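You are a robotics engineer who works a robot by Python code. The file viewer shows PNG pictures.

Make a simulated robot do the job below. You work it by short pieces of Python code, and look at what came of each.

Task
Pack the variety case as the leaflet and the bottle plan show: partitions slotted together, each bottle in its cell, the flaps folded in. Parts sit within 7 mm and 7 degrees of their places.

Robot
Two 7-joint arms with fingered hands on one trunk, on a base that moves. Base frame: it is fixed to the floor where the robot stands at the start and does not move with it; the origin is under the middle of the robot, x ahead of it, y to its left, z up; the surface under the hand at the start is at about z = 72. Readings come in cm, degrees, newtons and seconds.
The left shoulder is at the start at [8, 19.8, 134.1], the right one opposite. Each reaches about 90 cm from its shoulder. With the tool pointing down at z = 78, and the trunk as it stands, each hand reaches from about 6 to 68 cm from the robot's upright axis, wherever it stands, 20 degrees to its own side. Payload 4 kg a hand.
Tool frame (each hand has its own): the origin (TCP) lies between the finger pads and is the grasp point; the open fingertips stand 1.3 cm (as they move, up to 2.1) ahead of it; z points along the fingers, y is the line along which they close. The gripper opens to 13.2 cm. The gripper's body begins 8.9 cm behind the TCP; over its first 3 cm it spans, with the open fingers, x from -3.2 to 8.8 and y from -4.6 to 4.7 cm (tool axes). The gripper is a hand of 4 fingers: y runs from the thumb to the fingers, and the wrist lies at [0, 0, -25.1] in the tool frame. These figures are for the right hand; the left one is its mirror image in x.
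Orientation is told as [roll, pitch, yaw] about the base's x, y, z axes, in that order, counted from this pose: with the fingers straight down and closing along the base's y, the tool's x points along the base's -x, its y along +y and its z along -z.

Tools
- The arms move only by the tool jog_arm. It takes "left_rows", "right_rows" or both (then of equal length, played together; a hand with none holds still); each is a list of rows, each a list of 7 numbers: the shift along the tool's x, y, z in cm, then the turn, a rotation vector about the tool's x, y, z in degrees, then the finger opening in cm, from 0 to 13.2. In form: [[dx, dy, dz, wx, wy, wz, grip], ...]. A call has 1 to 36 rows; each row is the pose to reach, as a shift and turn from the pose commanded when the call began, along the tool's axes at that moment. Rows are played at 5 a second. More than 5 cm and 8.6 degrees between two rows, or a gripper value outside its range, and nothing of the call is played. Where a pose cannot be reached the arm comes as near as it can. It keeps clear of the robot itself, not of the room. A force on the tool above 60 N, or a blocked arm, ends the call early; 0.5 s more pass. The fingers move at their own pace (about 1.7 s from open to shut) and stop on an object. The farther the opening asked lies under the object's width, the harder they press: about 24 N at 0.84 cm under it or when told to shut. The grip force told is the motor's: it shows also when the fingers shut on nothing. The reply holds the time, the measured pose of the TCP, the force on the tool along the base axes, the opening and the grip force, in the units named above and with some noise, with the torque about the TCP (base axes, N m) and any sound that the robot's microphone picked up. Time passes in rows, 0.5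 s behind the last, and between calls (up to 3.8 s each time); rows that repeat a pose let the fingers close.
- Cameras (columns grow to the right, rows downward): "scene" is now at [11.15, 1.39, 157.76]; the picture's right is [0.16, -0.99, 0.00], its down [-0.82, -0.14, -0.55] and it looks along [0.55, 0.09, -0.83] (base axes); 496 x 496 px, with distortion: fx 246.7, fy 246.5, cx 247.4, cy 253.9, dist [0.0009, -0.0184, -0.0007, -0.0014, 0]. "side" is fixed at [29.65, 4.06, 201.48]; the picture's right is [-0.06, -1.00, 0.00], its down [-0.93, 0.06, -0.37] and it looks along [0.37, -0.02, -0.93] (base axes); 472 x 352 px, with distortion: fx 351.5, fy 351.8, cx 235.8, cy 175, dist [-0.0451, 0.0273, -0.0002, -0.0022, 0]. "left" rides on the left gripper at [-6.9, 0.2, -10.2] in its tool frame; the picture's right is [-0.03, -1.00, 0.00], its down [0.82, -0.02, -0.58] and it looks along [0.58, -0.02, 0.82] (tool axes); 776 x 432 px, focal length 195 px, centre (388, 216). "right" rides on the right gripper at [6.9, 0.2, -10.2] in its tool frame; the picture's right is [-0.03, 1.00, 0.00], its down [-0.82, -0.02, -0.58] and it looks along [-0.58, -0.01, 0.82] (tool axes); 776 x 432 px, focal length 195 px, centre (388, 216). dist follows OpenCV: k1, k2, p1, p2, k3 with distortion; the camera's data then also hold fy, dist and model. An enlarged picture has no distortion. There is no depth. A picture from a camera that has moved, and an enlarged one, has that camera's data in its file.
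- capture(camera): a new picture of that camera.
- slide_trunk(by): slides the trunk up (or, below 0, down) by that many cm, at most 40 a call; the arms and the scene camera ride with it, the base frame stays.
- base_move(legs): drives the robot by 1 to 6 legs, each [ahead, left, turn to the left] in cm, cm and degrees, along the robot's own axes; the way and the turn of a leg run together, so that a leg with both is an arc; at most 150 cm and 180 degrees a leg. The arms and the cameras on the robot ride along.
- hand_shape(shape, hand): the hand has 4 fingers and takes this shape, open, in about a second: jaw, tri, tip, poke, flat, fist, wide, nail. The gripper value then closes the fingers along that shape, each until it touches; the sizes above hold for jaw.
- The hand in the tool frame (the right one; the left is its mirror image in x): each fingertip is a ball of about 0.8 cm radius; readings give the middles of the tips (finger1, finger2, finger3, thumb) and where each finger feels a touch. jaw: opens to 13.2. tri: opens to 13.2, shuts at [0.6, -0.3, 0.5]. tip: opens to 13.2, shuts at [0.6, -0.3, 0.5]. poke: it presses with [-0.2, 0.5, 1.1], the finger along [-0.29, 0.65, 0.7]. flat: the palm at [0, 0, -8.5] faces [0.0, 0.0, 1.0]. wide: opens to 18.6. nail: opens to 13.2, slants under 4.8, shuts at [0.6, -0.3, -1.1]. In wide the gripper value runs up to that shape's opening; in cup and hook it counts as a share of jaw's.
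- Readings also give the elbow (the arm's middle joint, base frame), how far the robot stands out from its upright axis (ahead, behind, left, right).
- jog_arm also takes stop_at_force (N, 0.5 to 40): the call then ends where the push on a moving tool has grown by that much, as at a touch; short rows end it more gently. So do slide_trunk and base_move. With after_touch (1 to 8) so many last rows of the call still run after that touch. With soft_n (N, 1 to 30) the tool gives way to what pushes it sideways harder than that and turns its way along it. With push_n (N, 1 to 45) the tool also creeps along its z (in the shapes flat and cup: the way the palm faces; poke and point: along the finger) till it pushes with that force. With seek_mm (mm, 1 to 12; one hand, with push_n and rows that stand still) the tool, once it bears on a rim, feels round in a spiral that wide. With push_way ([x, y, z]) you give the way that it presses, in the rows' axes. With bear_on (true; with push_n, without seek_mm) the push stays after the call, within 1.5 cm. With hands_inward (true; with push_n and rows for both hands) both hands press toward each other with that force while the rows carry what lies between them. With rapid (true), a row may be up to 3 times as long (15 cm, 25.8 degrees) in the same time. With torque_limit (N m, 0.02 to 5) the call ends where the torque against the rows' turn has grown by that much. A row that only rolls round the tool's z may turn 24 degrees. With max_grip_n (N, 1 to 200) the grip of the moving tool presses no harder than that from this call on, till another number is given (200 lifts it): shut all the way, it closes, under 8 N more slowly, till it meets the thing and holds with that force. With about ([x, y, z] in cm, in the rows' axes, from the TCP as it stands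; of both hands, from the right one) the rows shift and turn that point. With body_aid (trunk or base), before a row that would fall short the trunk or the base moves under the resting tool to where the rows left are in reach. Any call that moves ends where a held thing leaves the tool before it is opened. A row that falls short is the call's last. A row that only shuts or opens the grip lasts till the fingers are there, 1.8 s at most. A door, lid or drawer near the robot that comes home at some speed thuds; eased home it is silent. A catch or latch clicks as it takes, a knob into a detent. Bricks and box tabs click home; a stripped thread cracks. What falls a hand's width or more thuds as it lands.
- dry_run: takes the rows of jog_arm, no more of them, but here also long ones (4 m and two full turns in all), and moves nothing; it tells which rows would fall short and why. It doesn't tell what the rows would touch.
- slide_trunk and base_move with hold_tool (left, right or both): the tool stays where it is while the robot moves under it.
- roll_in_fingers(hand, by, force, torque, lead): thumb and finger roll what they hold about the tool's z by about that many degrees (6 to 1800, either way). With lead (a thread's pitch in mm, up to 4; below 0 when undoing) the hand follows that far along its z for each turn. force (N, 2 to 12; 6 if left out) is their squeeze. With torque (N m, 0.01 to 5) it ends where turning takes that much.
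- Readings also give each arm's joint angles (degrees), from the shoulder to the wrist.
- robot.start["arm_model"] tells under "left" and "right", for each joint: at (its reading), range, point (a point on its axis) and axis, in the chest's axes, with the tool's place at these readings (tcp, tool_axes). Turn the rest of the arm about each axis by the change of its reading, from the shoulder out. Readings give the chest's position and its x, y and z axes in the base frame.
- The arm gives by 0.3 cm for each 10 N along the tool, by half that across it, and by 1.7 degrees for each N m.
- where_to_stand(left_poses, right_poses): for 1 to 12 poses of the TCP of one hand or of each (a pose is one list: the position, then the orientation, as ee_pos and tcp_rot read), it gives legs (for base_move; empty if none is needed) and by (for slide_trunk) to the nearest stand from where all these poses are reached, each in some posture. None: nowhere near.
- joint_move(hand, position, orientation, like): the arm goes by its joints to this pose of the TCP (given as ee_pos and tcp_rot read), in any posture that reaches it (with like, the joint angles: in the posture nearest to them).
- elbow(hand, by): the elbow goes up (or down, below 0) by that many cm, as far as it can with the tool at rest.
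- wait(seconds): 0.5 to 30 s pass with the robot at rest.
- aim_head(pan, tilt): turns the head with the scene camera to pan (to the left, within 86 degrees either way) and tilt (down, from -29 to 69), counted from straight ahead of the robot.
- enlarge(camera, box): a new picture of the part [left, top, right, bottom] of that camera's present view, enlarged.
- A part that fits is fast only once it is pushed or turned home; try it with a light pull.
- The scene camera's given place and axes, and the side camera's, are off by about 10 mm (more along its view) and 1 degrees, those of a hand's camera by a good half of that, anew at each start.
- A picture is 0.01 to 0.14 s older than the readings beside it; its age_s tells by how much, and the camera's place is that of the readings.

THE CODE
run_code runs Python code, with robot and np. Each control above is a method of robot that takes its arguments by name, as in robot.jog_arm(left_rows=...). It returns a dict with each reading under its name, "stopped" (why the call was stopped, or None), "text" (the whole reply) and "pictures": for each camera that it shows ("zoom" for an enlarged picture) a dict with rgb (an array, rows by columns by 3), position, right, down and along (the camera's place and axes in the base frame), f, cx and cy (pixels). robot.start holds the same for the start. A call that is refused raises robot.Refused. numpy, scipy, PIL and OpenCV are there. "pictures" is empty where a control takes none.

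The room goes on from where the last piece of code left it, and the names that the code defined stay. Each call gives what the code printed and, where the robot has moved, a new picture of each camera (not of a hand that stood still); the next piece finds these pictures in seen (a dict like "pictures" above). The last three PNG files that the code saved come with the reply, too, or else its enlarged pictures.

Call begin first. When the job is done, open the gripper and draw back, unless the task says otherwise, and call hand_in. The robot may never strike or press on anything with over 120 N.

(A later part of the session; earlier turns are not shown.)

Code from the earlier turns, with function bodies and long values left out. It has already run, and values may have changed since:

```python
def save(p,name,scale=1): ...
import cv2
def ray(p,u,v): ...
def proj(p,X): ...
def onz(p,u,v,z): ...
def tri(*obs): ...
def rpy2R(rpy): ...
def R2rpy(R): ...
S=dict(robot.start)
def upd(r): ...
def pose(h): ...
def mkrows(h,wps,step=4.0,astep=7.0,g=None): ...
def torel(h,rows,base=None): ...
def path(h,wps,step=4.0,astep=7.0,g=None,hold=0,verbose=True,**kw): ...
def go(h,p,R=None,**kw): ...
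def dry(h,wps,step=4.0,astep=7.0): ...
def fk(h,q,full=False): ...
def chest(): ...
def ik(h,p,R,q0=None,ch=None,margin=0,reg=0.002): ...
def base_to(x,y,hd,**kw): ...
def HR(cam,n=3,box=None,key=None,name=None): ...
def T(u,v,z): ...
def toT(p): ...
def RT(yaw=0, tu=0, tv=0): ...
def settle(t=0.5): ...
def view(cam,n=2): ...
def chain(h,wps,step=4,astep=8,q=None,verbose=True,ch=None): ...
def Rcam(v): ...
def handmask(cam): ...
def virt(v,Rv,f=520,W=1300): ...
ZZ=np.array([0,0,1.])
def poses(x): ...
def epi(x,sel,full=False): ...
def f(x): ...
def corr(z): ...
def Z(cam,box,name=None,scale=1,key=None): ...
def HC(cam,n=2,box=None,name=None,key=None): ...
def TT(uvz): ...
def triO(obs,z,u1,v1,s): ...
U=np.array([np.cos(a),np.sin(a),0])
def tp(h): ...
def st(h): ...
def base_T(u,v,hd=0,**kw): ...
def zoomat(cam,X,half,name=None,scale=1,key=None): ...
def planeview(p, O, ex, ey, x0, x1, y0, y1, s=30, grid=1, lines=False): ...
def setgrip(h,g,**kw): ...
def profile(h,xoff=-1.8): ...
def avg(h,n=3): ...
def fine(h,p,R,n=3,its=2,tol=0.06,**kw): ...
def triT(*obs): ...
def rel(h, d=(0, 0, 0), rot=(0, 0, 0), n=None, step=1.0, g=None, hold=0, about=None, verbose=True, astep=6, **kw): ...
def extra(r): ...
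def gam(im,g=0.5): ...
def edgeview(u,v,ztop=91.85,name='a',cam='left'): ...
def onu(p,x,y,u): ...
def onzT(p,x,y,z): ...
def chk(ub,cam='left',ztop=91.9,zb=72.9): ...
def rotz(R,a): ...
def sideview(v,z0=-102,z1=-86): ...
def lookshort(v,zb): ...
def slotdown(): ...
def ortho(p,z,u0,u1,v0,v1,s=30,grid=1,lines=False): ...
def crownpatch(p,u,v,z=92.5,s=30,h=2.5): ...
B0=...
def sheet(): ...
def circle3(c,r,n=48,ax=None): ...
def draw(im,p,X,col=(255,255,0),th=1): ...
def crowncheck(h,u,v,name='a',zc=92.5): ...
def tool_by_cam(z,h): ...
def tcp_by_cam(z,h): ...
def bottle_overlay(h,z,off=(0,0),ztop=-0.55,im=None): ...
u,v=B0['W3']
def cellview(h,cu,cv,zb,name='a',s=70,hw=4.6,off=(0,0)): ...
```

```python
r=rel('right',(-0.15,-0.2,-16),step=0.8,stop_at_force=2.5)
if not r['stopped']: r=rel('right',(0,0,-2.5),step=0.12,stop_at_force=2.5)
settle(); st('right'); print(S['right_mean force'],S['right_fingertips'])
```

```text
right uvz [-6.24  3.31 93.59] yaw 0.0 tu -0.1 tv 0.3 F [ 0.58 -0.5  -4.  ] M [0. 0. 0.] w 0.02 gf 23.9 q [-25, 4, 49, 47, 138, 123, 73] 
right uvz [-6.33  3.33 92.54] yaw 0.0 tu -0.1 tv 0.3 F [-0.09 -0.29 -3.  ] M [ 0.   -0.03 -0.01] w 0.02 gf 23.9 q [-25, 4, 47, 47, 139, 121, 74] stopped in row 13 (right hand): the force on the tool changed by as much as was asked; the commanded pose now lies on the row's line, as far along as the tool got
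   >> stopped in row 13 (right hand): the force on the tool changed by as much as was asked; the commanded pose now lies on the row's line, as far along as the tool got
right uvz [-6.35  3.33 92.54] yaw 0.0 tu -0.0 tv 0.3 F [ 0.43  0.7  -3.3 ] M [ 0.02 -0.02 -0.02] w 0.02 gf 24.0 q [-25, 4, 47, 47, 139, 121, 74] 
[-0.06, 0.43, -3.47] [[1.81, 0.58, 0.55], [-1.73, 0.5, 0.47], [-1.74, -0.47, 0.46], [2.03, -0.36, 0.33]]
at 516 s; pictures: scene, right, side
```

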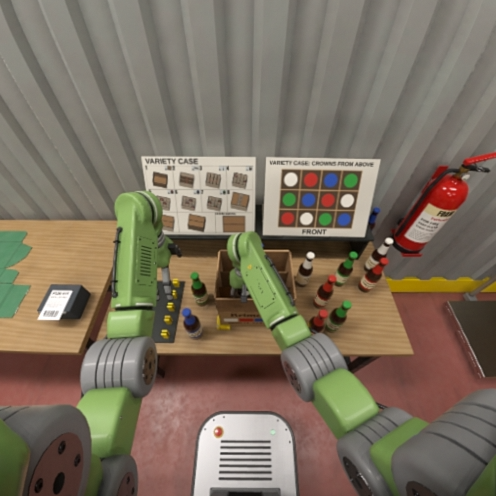

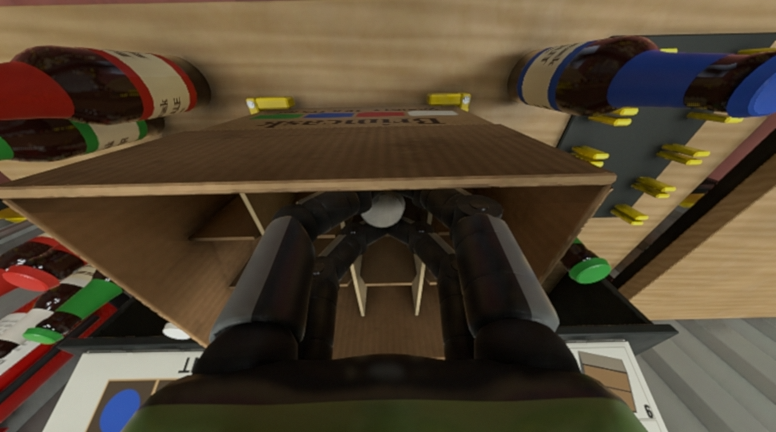

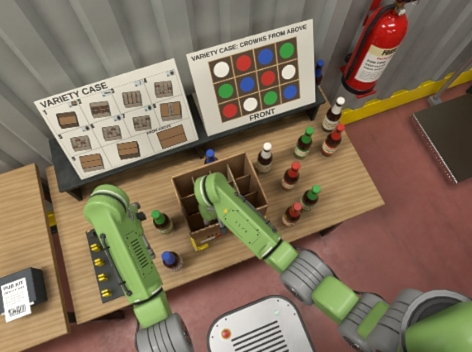

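```python
rel('right',(0,0,-0.15),hold=2); print(S['right_mean force'])
setgrip('right',2.2); settle(); st('right'); print(S['right_fingertips'])
rel('right',(0,0,3),step=0.6,stop_at_force=4); rel('right',(0,0,9),step=2.5)
go('right',T(-3,-25,106),RT(0),g=3.5); settle()
def topcheck(name='a',zc=92.8):
    z=zoomat('side',T(0,0,92.8),56,key='tc',scale=2); zs=zoomat('scene',T(0,0,92.8),45,key='tcs',scale=2)
    ims=[]
    for k in ('tc','tcs'):
        im=gam(ortho(k,zc,-11,11,-14,14,26,2),0.7)
        for cu in (-6.3,0,6.3):
            for cv_ in (-9.4,-3.13,3.13,9.4): cv2.circle(im,(int((14-cv_)*26*16)-8,int((11-cu)*26*16)-8),int(1.3*26*16),(255,255,0),1,cv2.LINE_AA,4)
        ims.append(im)
    save(np.hstack(ims),name+'.png')
topcheck()
```

```text
right uvz [-6.34  3.32 92.5 ] yaw 0.0 tu -0.0 tv 0.3 F [-0.78  0.87 -0.3 ] M [ 0.01  0.01 -0.02] w 0.02 gf 24.1 q [-25, 4, 46, 47, 139, 121, 74] 
[-0.66, 0.36, 0.0]
right uvz [-6.34  3.29 92.55] yaw -0.1 tu 0.0 tv 0.3 F [ 0.06  0.19 -0.7 ] M [0.04 0.03 0.  ] w 1.85 gf 1.1 q [-25, 4, 47, 47, 139, 121, 74] 
[[1.82, 1.34, 0.41], [-1.82, 1.29, 0.36], [-1.81, -1.45, 0.36], [1.88, -1.44, 0.41]]
right uvz [-6.27  3.38 92.64] yaw 0.0 tu -0.1 tv 0.3 F [ 0.36  1.15 -0.4 ] M [0.02 0.03 0.03] w 1.97 gf 0.5 q [-25, 4, 47, 47, 139, 121, 74] stopped in row 2 (right hand): the force on the tool changed by as much as was asked; the commanded pose now lies on the row's line, as far along as the tool got
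   >> stopped in row 2 (right hand): the force on the tool changed by as much as was asked; the commanded pose now lies on the row's line, as far along as the tool got
right uvz [ -6.31   3.49 101.8 ] yaw 0.0 tu -0.0 tv 0.2 F [ 0.36  0.83 -4.9 ] M [0.08 0.01 0.03] w 1.98 gf 0.4 q [-25, 2, 61, 45, 127, 139, 62] 
right uvz [ -3.2  -25.18 106.05] yaw 0.0 tu 0.1 tv 0.0 F [ 0.35 -0.21  0.1 ] M [-0.02  0.01  0.01] w 3.55 gf 0.0 q [10, -1, 74, 37, 124, 143, 24]
at 525 s; pictures: scene, right, side, a.png
```

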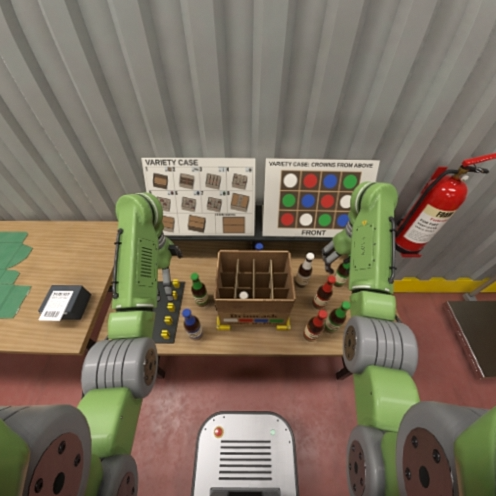

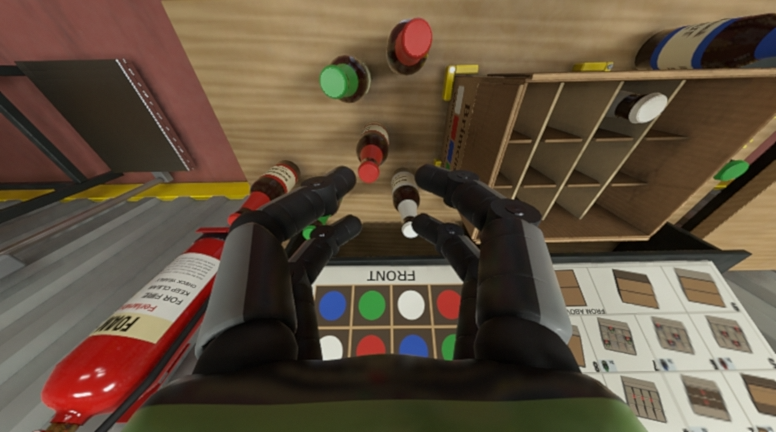

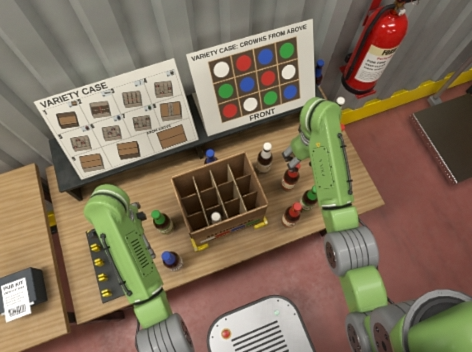

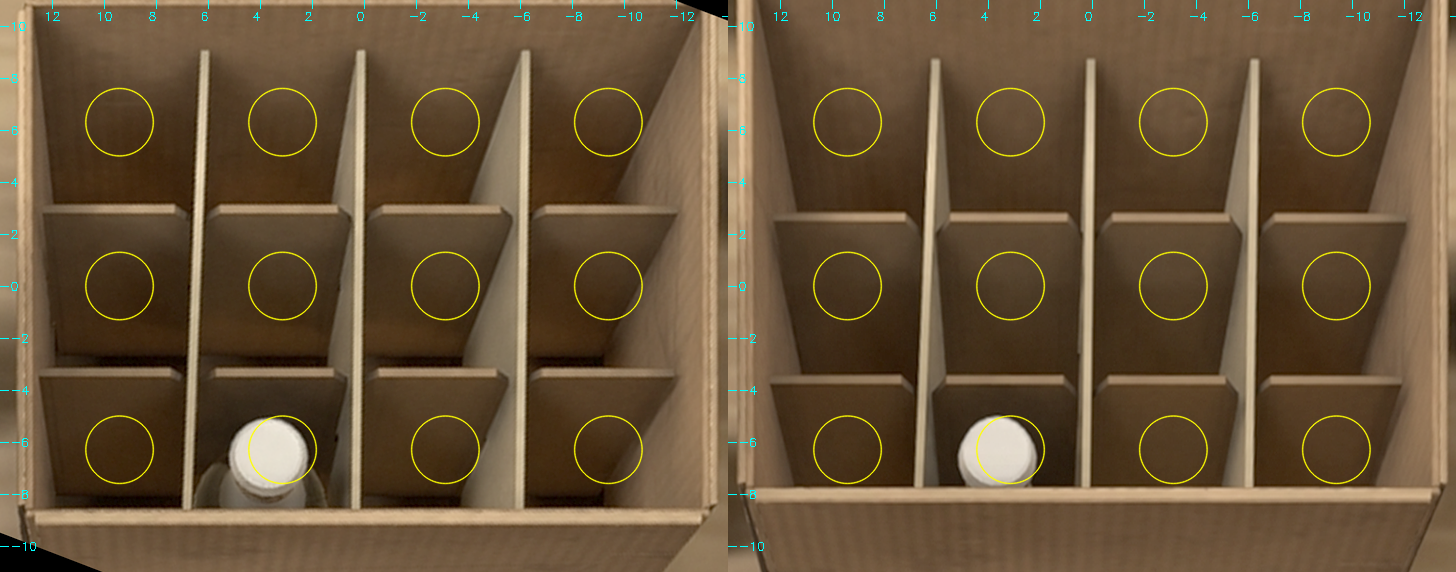

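```python
class Halt(Exception): pass
def must(r):
    if r['stopped'] or 'out of reach' in r['text']: raise Halt(r['stopped'] or 'reach')
    return r
_upd=upd
LOG=[]
def upd(r):
    LOG.append(r['text'])
    for k in list(S):
        if k.endswith('_touch') and k not in r: S.pop(k)
    t=[l for l in r['text'].split('\n') if any(w in l.lower() for w in ('sound','thud','click','heard','microph','crack'))]
    if t: print('   SOUND>>',t)
    return _upd(r)
for g in (0,2.2,0,3.0,0,3.6):
    r=setgrip('right',g); print(g,S['right_width'],S['right_gripper_force'],np.array(S['right_fingertips'])[:,1]); settle(); print('   ',S['right_width'],np.array(S['right_fingertips'])[:,1],np.array(S['right_fingertips'])[:,2])
must(go('left',T(-6,33,106),RT(120)))
must(go('right',T(2,3,108),RT(0),g=13)); settle()
z=HC('right',3,box=[200,0,576,284],key='c1')
save(gam(ortho('c1',91.8,-11,11,-14,14,40,1),0.7),'a.png')
```

```text
0 0.01 24.3 [ 0.51  0.5  -0.47 -0.32]
    0.01 [ 0.51  0.5  -0.47 -0.32] [0.5  0.37 0.41 0.4 ]
2.2 2.12 0.0 [ 1.99  1.79 -1.97 -1.9 ]
    2.12 [ 1.99  1.79 -1.97 -1.9 ] [0.45 0.55 0.49 0.54]
0 0.0 23.7 [ 0.53  0.5  -0.46 -0.37]
    0.0 [ 0.53  0.5  -0.46 -0.37] [0.5  0.55 0.52 0.4 ]
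3.0 3.07 0.1 [ 2.23  2.29 -2.31 -2.31]
    3.08 [ 2.23  2.29 -2.31 -2.31] [0.53 0.41 0.55 0.46]
0 0.02 24.3 [ 0.56  0.52 -0.47 -0.35]
    0.02 [ 0.56  0.52 -0.47 -0.35] [0.52 0.55 0.48 0.37]
3.6 3.55 0.0 [ 2.58  2.57 -2.66 -2.63]
    3.55 [ 2.58  2.57 -2.66 -2.63] [0.44 0.53 0.54 0.45]
left uvz [ -6.04  33.03 106.25] yaw 120.0 tu -0.0 tv -0.1 F [-1.13 -0.27  0.9 ] M [-0.03 -0.    0.  ] w 13.17 gf 0.0 q [14, -7, 74, 47, 117, 151, -46] 
right uvz [  2.25   2.82 107.78] yaw 0.0 tu 0.0 tv -0.1 F [ 0.17 -0.47  0.4 ] M [-0.01  0.03 -0.01] w 12.93 gf 0.0 q [-21, 27, 48, 34, 126, 140, 58]
at 542 s; pictures: scene, right, left, side, a.png
```

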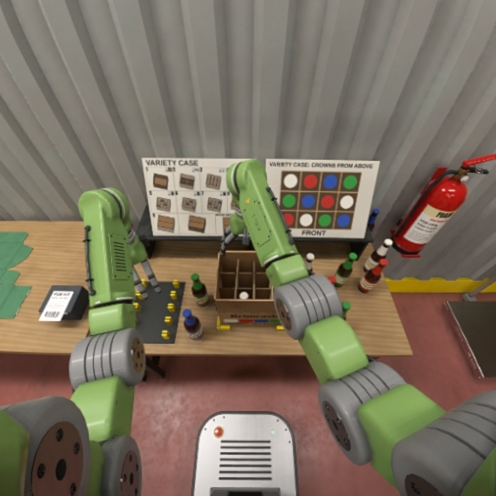

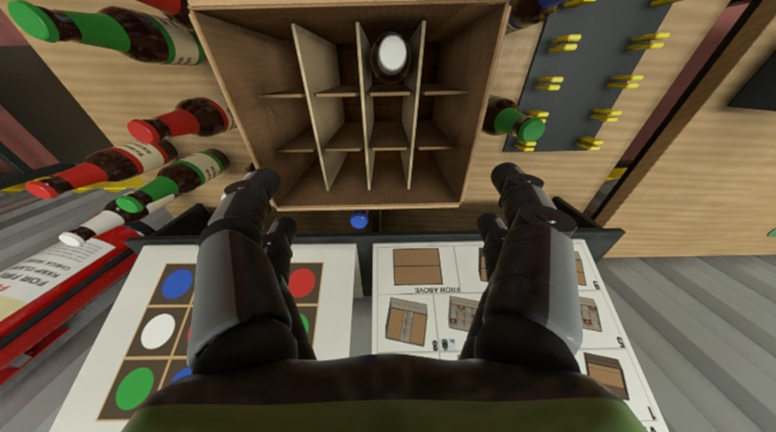

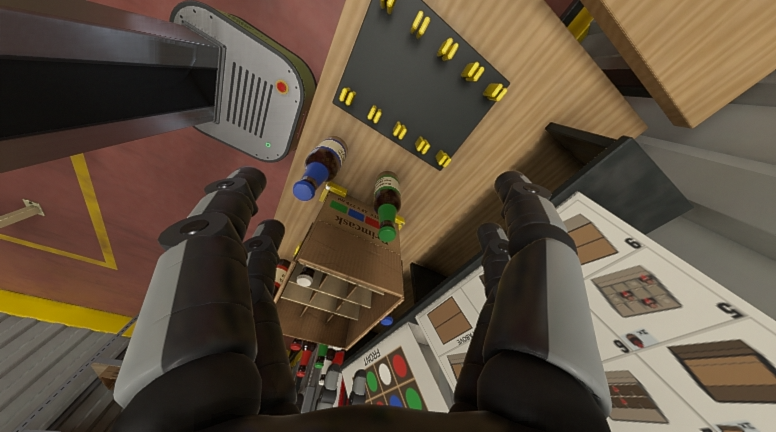

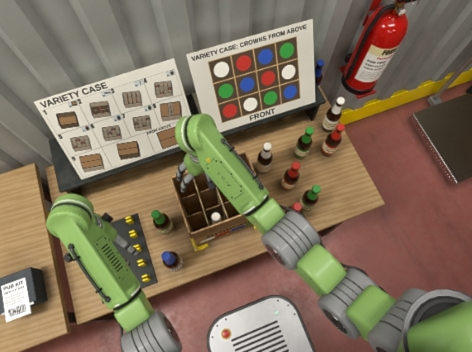

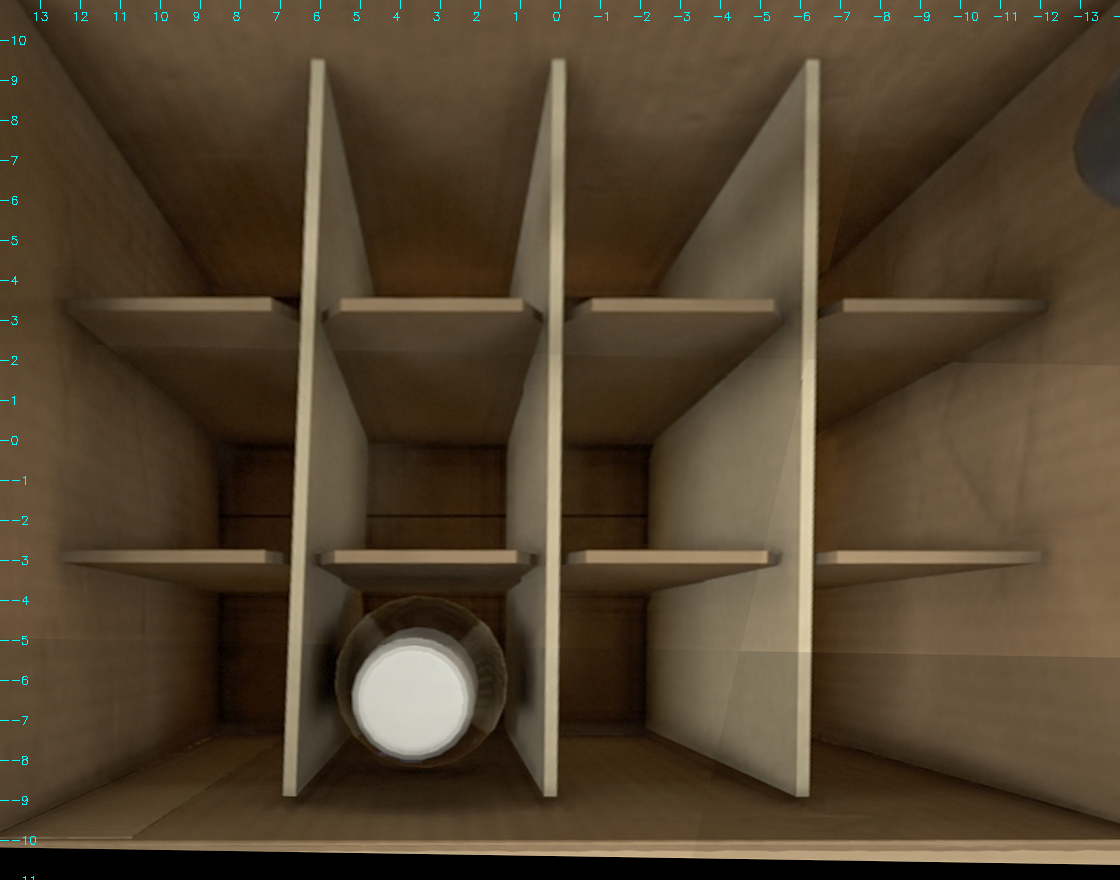

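```python
must(go('right',T(0.15,6.37,96),RT(-2.2),g=1.8,hold=2)); must(go('right',T(0.15,6.37,94),RT(-2.2),hold=2))
z=HC('right',3,box=[260,0,518,284],key='e'); print(toT(tcp_by_cam(z,'right')))
save(gam(ortho('e',91.8,-10,10,1,11,45,1),0.7),'a.png')
```

```text
right uvz [ 0.36  6.11 96.07] yaw -2.5 tu -0.4 tv -0.2 F [-0.01  0.63  0.4 ] M [0.01 0.03 0.  ] w 4.21 gf 0.0 q [-25, 28, 29, 40, 139, 120, 77] 
right uvz [ 0.1   6.49 94.06] yaw -2.1 tu 0.2 tv -0.2 F [ 0.1  -0.35 -0.2 ] M [-0.   -0.01  0.02] w 1.78 gf 0.1 q [-26, 28, 26, 40, 141, 116, 79] 
[ 0.13  6.37 94.01]
at 544 s; pictures: scene, right, side, a.png
```

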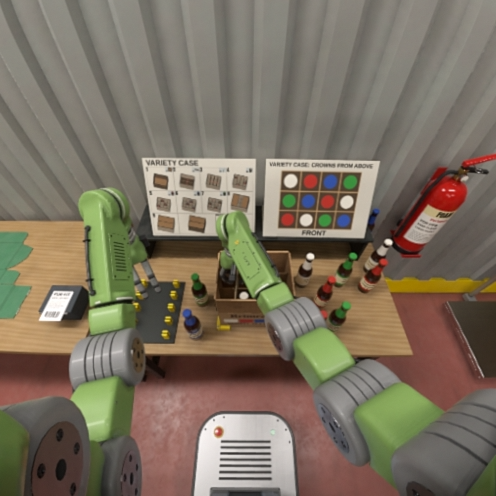

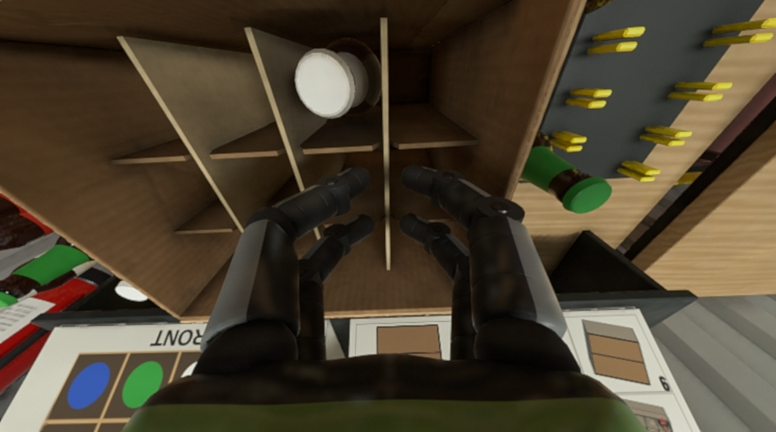

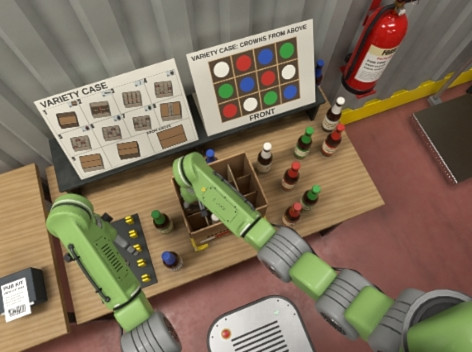

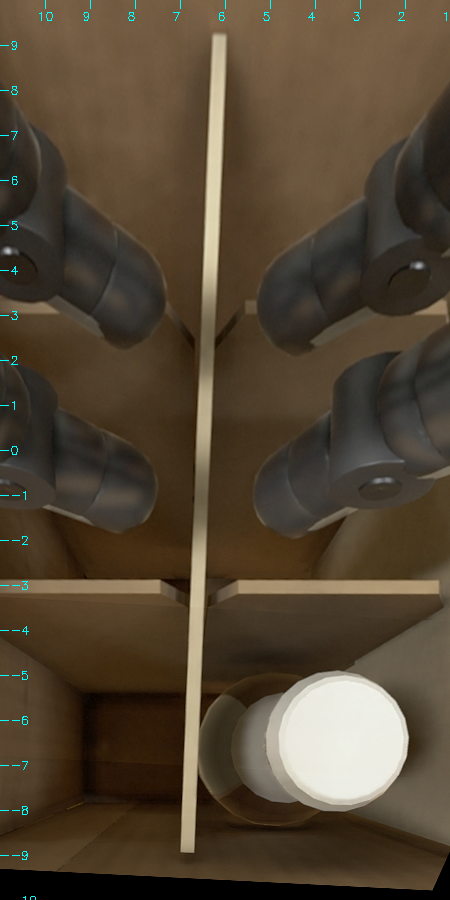

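```python
must(rel('right',(0,0.08,-3.4),step=0.7,stop_at_force=4))
setgrip('right',0.0); settle(); st('right')
must(rel('right',(0,-0.15,0),(0,0,2.4),n=6,hold=3)); print(S['right_mean force'])
z=HC('right',3,box=[260,0,518,284],key='e'); print(toT(tcp_by_cam(z,'right')))
save(gam(ortho('e',91.8,-10,10,-1,11,45,1),0.7),'a.png')
```

```text
right uvz [ 0.05  6.44 90.62] yaw -2.1 tu 0.2 tv -0.2 F [ 0.7  -0.43  0.3 ] M [ 0.03  0.03 -0.04] w 1.84 gf 0.2 q [-26, 31, 20, 38, 146, 108, 83] 
right uvz [ 0.02  6.46 90.62] yaw -2.1 tu 0.2 tv -0.2 F [ 0.04 -0.22  0.3 ] M [ 0.01 -0.01  0.  ] w 0.04 gf 24.1 q [-26, 31, 20, 38, 146, 108, 83] 
right uvz [ 0.05  6.43 90.55] yaw 0.0 tu -0.2 tv 0.2 F [ 0.11  0.7  -0.3 ] M [ 0.03  0.01 -0.04] w 0.04 gf 24.0 q [-25, 31, 20, 38, 146, 108, 81] 
[0.02, 0.26, 0.1]
[ 0.1   6.34 90.49]
at 550 s; pictures: scene, right, side, a.png
```

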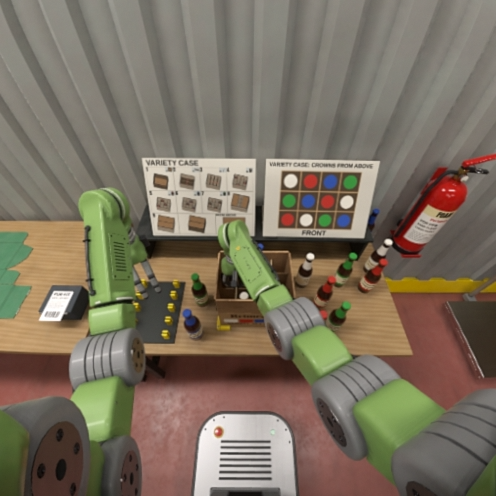

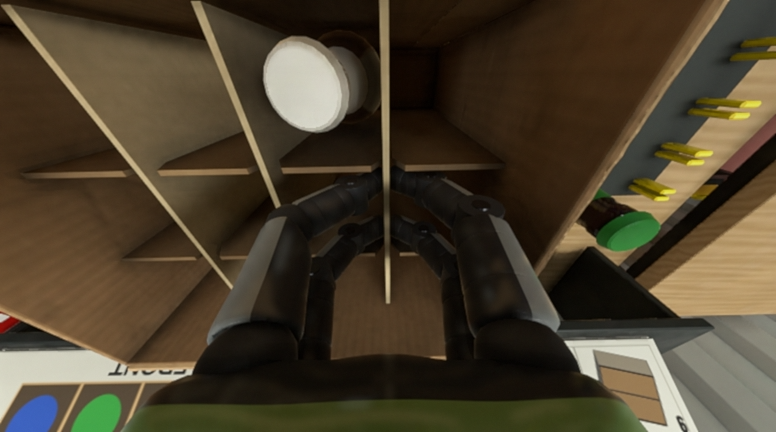

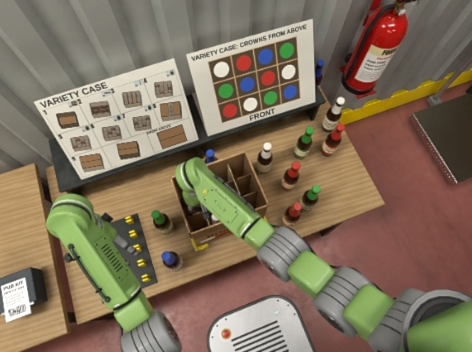

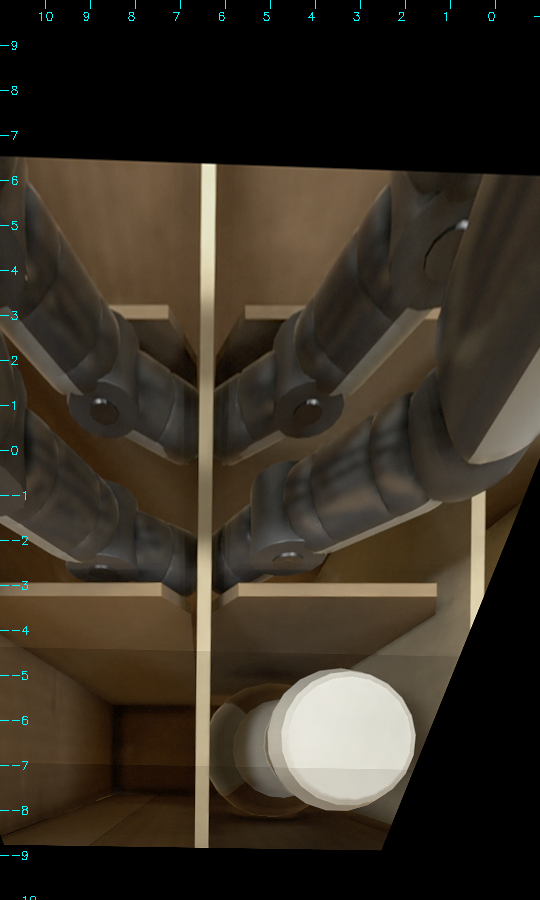

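```python
must(rel('right',(0,-0.15,0),(-0.3,0,1.0),n=4,hold=3)); print(S['right_mean force'])
setgrip('right',0.8); setgrip('right',1.5); settle(); print(S['right_fingertips'])
must(rel('right',(0,0,4),step=0.7,stop_at_force=3)); must(rel('right',(0,0,8),step=2.5))
must(go('right',T(2,3,108),RT(0),g=13,hold=3)); settle()
z=HC('right',3,box=[200,0,576,284],key='c1'); print(toT(z['position']))
save(gam(ortho('c1',91.8,-11,11,-14,14,40,1),0.7),'a.png')
```

```text
right uvz [-0.01  6.34 90.68] yaw 1.4 tu 0.2 tv -0.2 F [-0.38  0.12 -0.6 ] M [ 0.07  0.01 -0.06] w 0.04 gf 23.7 q [-25, 30, 20, 39, 145, 108, 80] 
[-0.95, 1.03, 0.24]
[[1.78, 1.56, 0.55], [-1.82, 1.5, 0.48], [-1.78, -1.43, 0.54], [1.82, -1.5, 0.46]]
right uvz [ 0.06  6.36 94.69] yaw 1.5 tu 0.4 tv -0.3 F [-0.1   0.03  0.1 ] M [ 0.01 -0.04  0.02] w 1.57 gf 0.0 q [-26, 27, 27, 41, 140, 117, 75] 
right uvz [  0.05   6.41 102.65] yaw 1.4 tu 0.3 tv -0.2 F [-0.24 -0.45 -0.2 ] M [-0.01 -0.03  0.02] w 1.57 gf 0.0 q [-25, 25, 39, 41, 130, 133, 65] 
right uvz [  2.01   2.88 107.85] yaw -0.2 tu -0.1 tv -0.2 F [ 0.41 -0.02 -0.1 ] M [-0.   -0.04 -0.01] w 12.27 gf 0.1 q [-21, 27, 46, 36, 124, 142, 56] 
[ -4.92   3.07 118.47]
at 559 s; pictures: scene, right, side, a.png
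```

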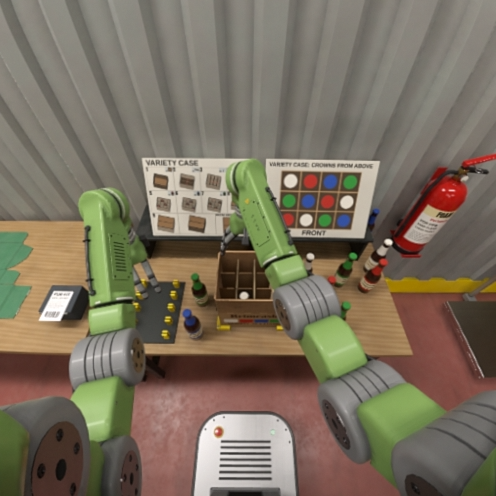

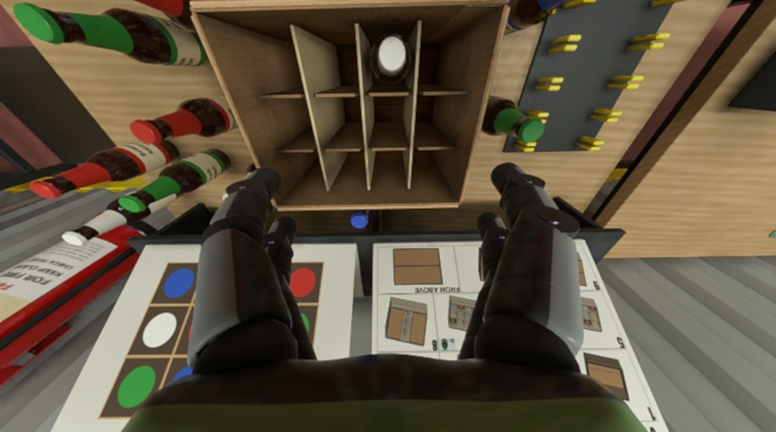

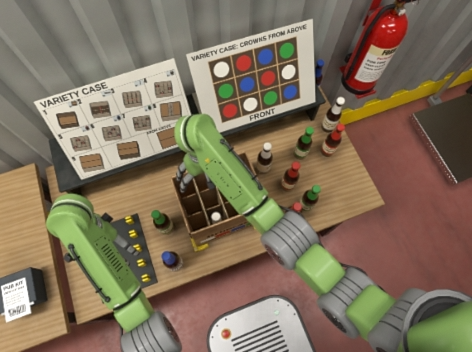

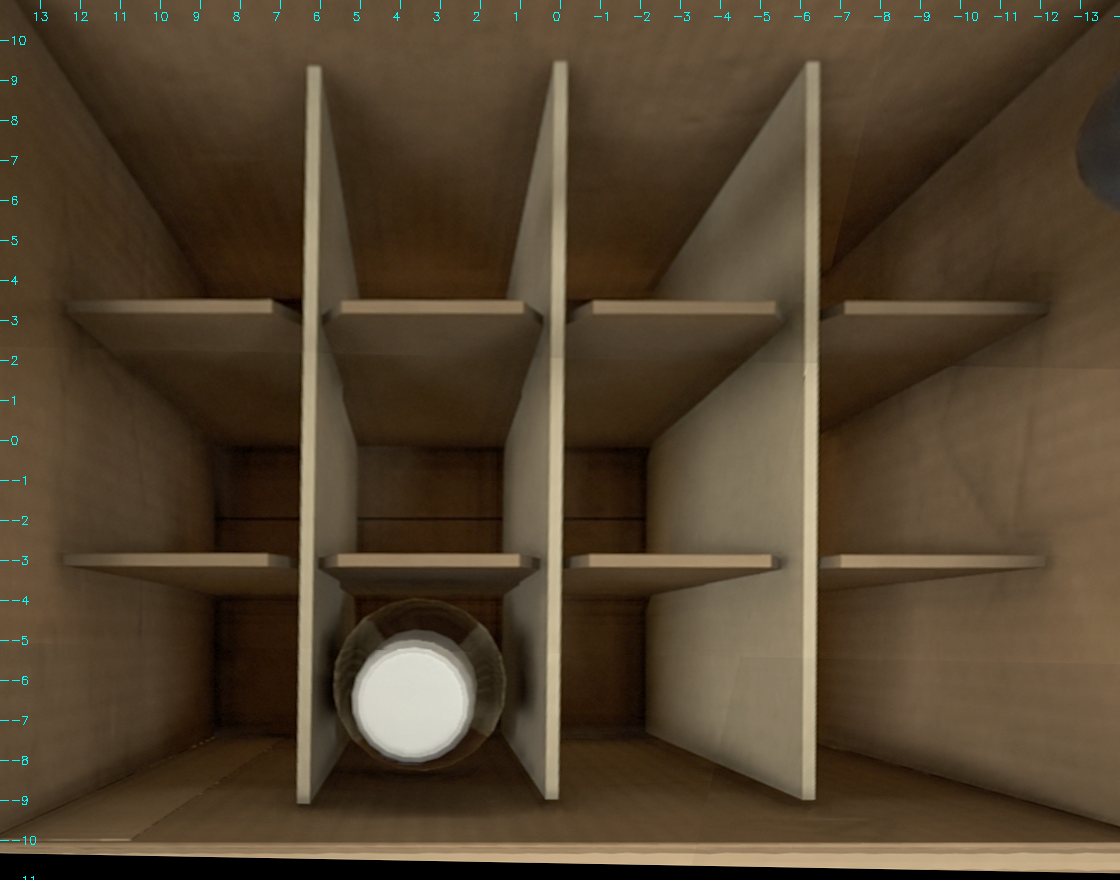

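```python
must(go('right',T(-6.35,3.55,98),RT(0),g=2.2,hold=6)); must(go('right',T(-6.35,3.55,95.5),RT(0),hold=2))
crowncheck('right',-6.35,3.55,zc=92.8); print(S['right_fingertips'])
```

```text
right uvz [-6.48  3.52 98.1 ] yaw 0.0 tu -0.1 tv 0.1 F [-0.01  0.63  0.  ] M [-0.03 -0.    0.03] w 2.24 gf 0.0 q [-26, 4, 47, 54, 130, 134, 66] 
right uvz [-6.16  3.34 95.36] yaw 0.0 tu -0.1 tv 0.1 F [-0.35  0.21  0.4 ] M [ 0.03 -0.01  0.05] w 2.26 gf 0.1 q [-25, 6, 42, 54, 134, 128, 70] 
tcp [-6.16  3.34 95.36] tcp by cam [-6.12  3.29 95.47]
[[1.8, 1.96, 0.47], [-1.79, 1.82, 0.54], [-1.8, -1.79, 0.51], [1.78, -1.86, 0.51]]
at 563 s; pictures: scene, right, side, a.png
```

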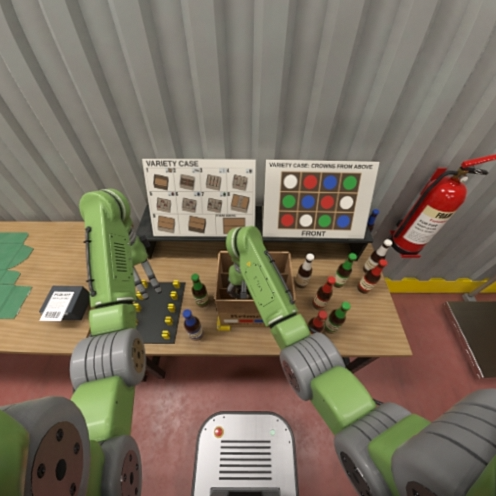

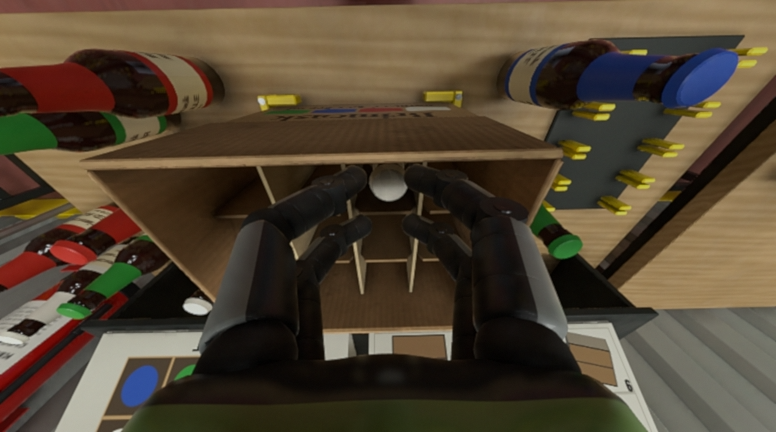

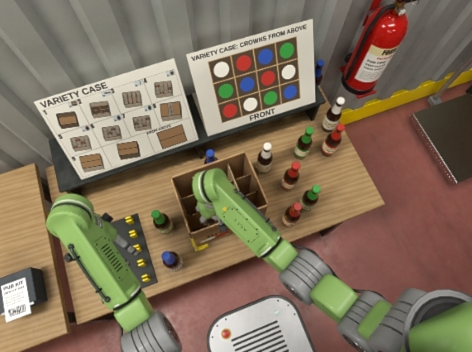

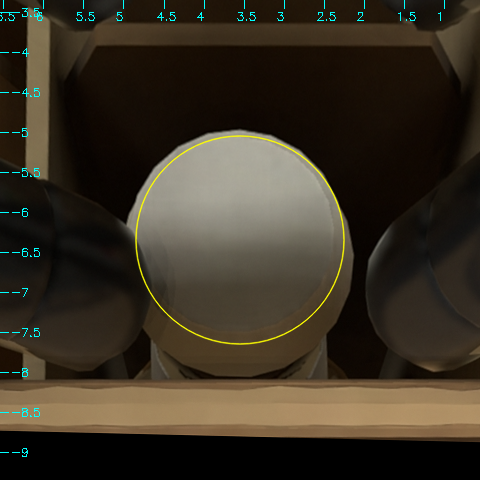

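```python
must(rel('right',(-0.12,0.22,0),hold=1))
r=rel('right',(0,0,-3.05),step=0.15,stop_at_force=2.0); settle(); st('right'); print(S['right_fingertips'],S.get('right_touch'),S['right_mean force'])
Z('right',[288,140,488,251],'a',1.4)
```

```text
right uvz [-6.42  3.7  95.34] yaw 0.0 tu -0.1 tv 0.1 F [ 0.2  -0.38  0.6 ] M [ 0.02 -0.02  0.03] w 2.26 gf 0.1 q [-26, 6, 42, 54, 134, 128, 70] 
right uvz [-6.24  3.69 92.58] yaw 0.0 tu -0.1 tv 0.1 F [ 0.26 -0.5   1.  ] M [-0.02 -0.03  0.  ] w 2.26 gf 0.0 q [-26, 8, 37, 54, 138, 122, 74] 
right uvz [-6.24  3.71 92.6 ] yaw 0.0 tu -0.1 tv 0.1 F [ 0.7  -0.43 -0.7 ] M [-0.02 -0.02  0.02] w 2.26 gf 0.0 q [-26, 8, 37, 54, 138, 122, 74] 
[[1.8, 1.96, 0.47], [-1.79, 1.82, 0.54], [-1.8, -1.79, 0.51], [1.78, -1.86, 0.51]] None [-0.05, 0.02, 0.33]
at 569 s; pictures: scene, right, side, a.png
```

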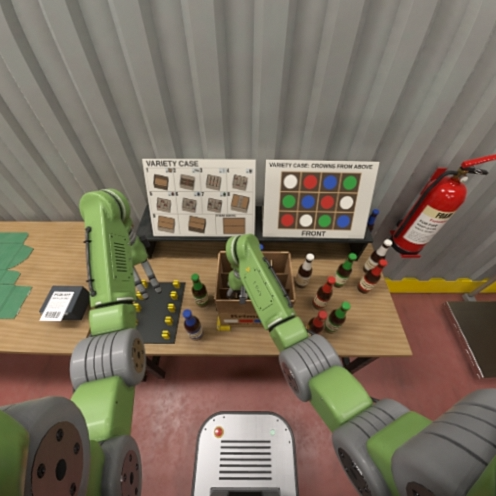

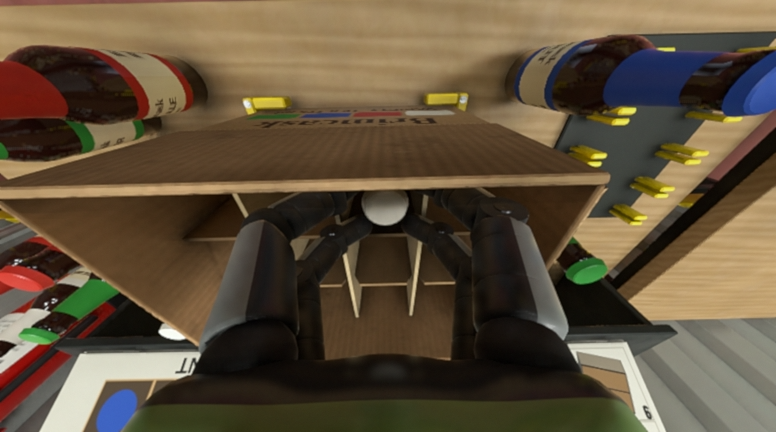

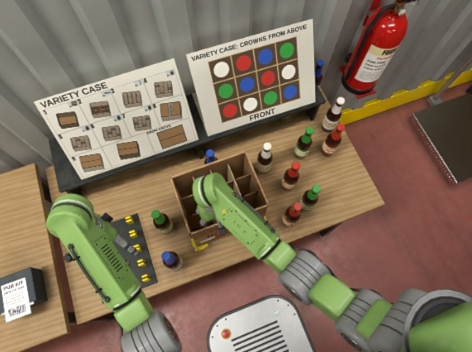

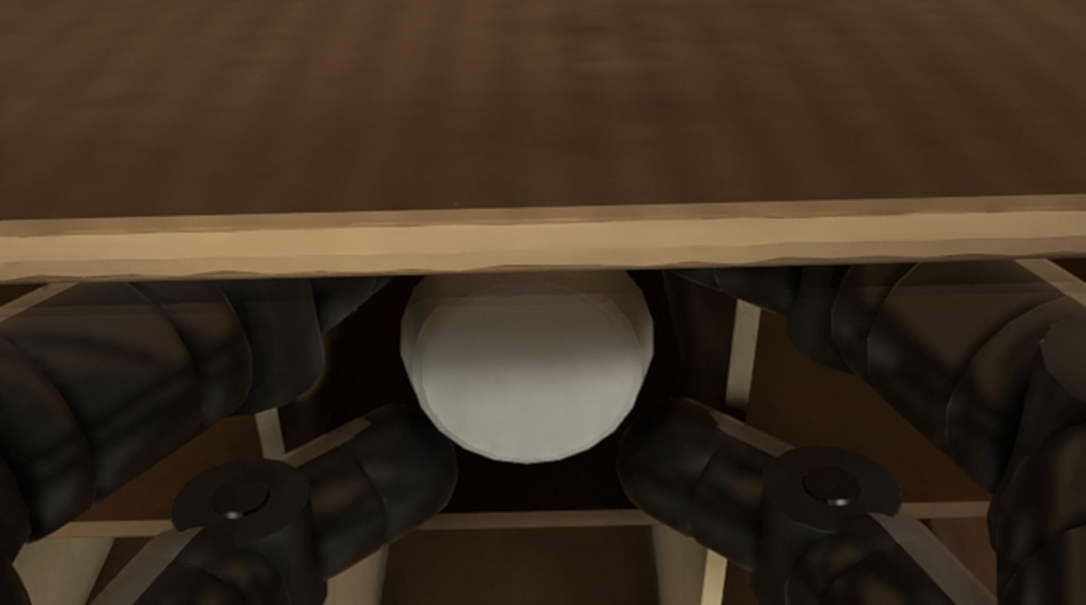

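```python
rel('right',(0,-0.1,-0.2),hold=1)
setgrip('right',0.0); settle(); st('right'); print(S['right_fingertips'],S.get('right_touch'))
must(rel('right',(0,0,1.2),step=0.3,hold=2)); print(S['right_mean force'])
must(rel('right',(0,-0.5,0),step=0.25,hold=5)); print(S['right_mean force'],S['right_fingertips'])
z=zoomat('scene',T(-6.3,3.13,92),22,key='tmp'); 
Z('right',[288,140,488,251],'a',1.4)
```

```text
right uvz [-6.27  3.58 92.2 ] yaw 0.0 tu -0.1 tv 0.1 F [ 0.68  0.83 -0.6 ] M [ 0.03  0.02 -0.02] w 2.26 gf 0.1 q [-26, 8, 37, 54, 138, 122, 74] 
right uvz [-6.24  3.57 92.16] yaw 0.0 tu -0.1 tv 0.1 F [-1.29 -0.12  0.8 ] M [-0.07 -0.04  0.02] w 0.37 gf 16.4 q [-26, 8, 37, 54, 138, 122, 74] 
[[1.83, 0.68, 0.33], [-1.85, 0.37, 0.38], [-1.87, -0.66, 0.39], [1.88, -0.49, 0.16]] None
right uvz [-6.28  3.65 93.38] yaw 0.0 tu -0.1 tv 0.1 F [-0.08  0.76 -4.3 ] M [ 0.02  0.02 -0.02] w 0.0 gf 24.1 q [-26, 7, 39, 54, 137, 124, 72] 
[-0.31, 0.32, -4.2]
right uvz [-6.21  3.12 93.44] yaw 0.0 tu -0.1 tv 0.1 F [-0.25 -0.13 -3.9 ] M [-0.04 -0.02 -0.02] w 0.0 gf 24.3 q [-25, 7, 39, 54, 137, 124, 72] 
[0.02, -0.16, -4.53] [[1.83, 0.68, 0.33], [-1.8, 0.44, 0.53], [-1.87, -0.66, 0.39], [1.92, -0.37, 0.4]]
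at 574 s; pictures: scene, right, side, a.png
```

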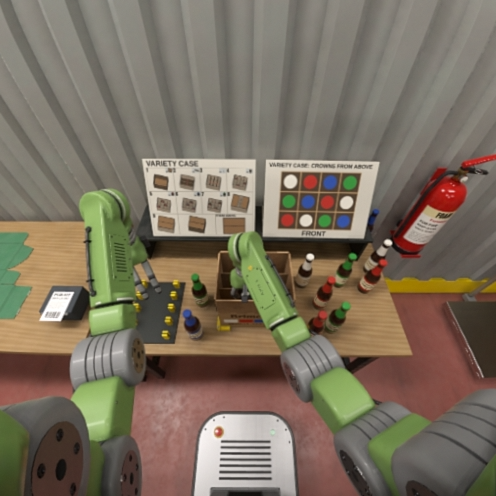

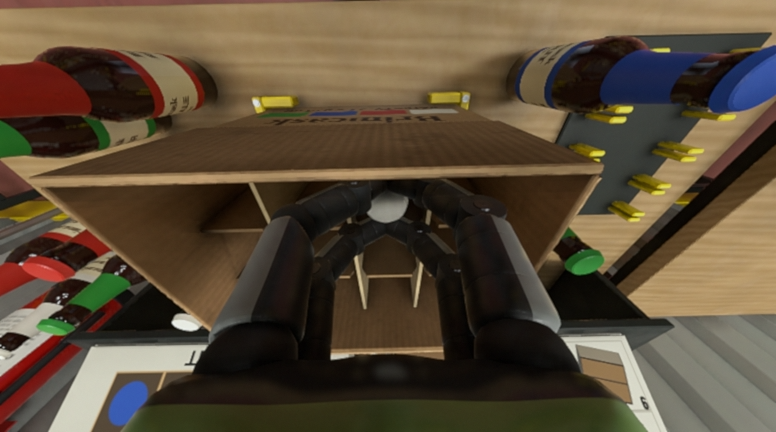

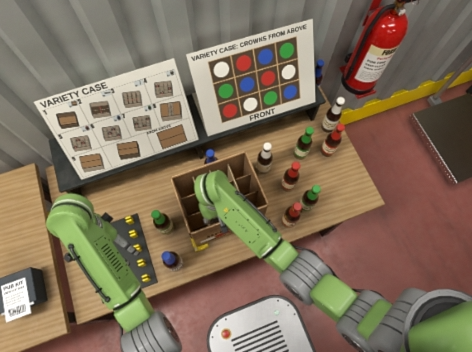

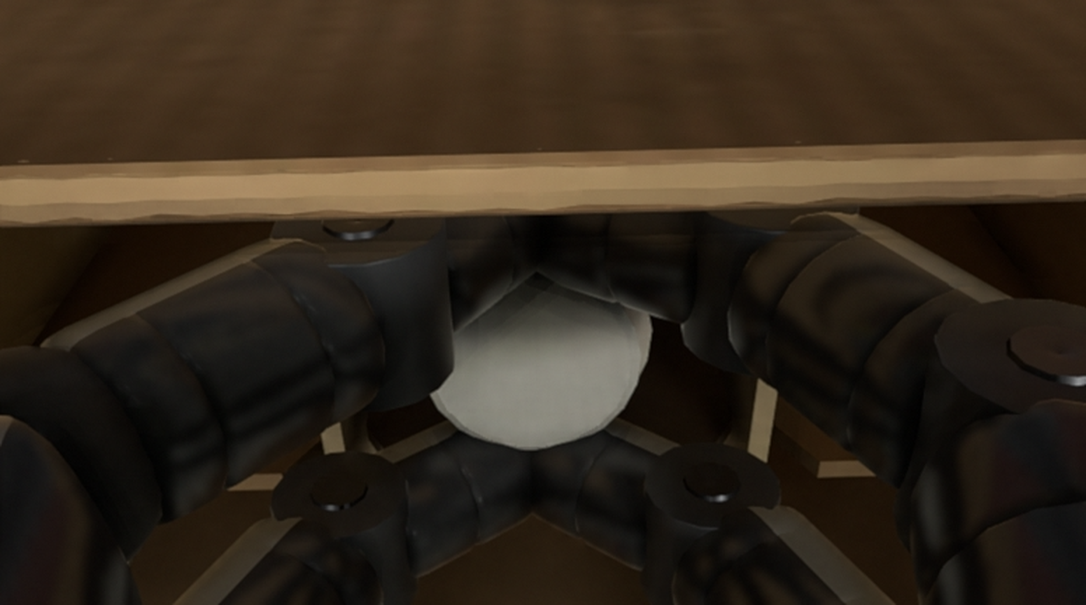

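```python
r=rel('right',(0,0,-1.4),step=0.1,stop_at_force=2.5); settle(); print(S['right_mean force'])
r=rel('right',(0,0,-0.15),hold=2); print(S['right_mean force'])
for g in (1.5,2.2,2.8):
    setgrip('right',g); settle(); print(g,S['right_width'],S['right_gripper_force'],np.array(S['right_fingertips']).tolist(),S.get('right_touch'),S['right_mean force'])
Z('right',[288,140,488,251],'a',1.4)
```

```text
right uvz [-6.21  3.08 93.09] yaw 0.0 tu -0.1 tv 0.1 F [ 0.19  0.26 -2.8 ] M [-0.02 -0.    0.  ] w 0.0 gf 24.1 q [-25, 7, 38, 54, 137, 124, 72] stopped in row 7 (right hand): the force on the tool changed by as much as was asked; the commanded pose now lies on the row's line, as far along as the tool got
   >> stopped in row 7 (right hand): the force on the tool changed by as much as was asked; the commanded pose now lies on the row's line, as far along as the tool got
[-0.19, 0.35, -2.81]
right uvz [-6.22  3.04 93.02] yaw 0.0 tu -0.0 tv 0.1 F [-0.57  0.18 -0.2 ] M [-0.02  0.02 -0.01] w 0.0 gf 23.7 q [-25, 7, 38, 54, 137, 123, 72] 
[-0.03, -0.08, -0.07]
1.5 1.59 0.2 [[1.71, 1.45, 0.53], [-1.83, 1.45, 0.5], [-1.88, -1.64, 0.52], [1.91, -1.46, 0.49]] None [0.2, -0.18, -0.17]
2.2 2.27 0.0 [[1.83, 1.89, 0.61], [-1.79, 1.94, 0.48], [-1.86, -1.83, 0.49], [1.85, -1.87, 0.45]] None [-0.46, 0.31, 0.11]
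2.8 2.88 0.0 [[1.71, 2.21, 0.52], [-1.75, 2.26, 0.55], [-1.74, -2.24, 0.53], [1.86, -2.15, 0.45]] None [-0.16, 0.31, 0.51]
at 582 s; pictures: scene, right, side, a.png
```

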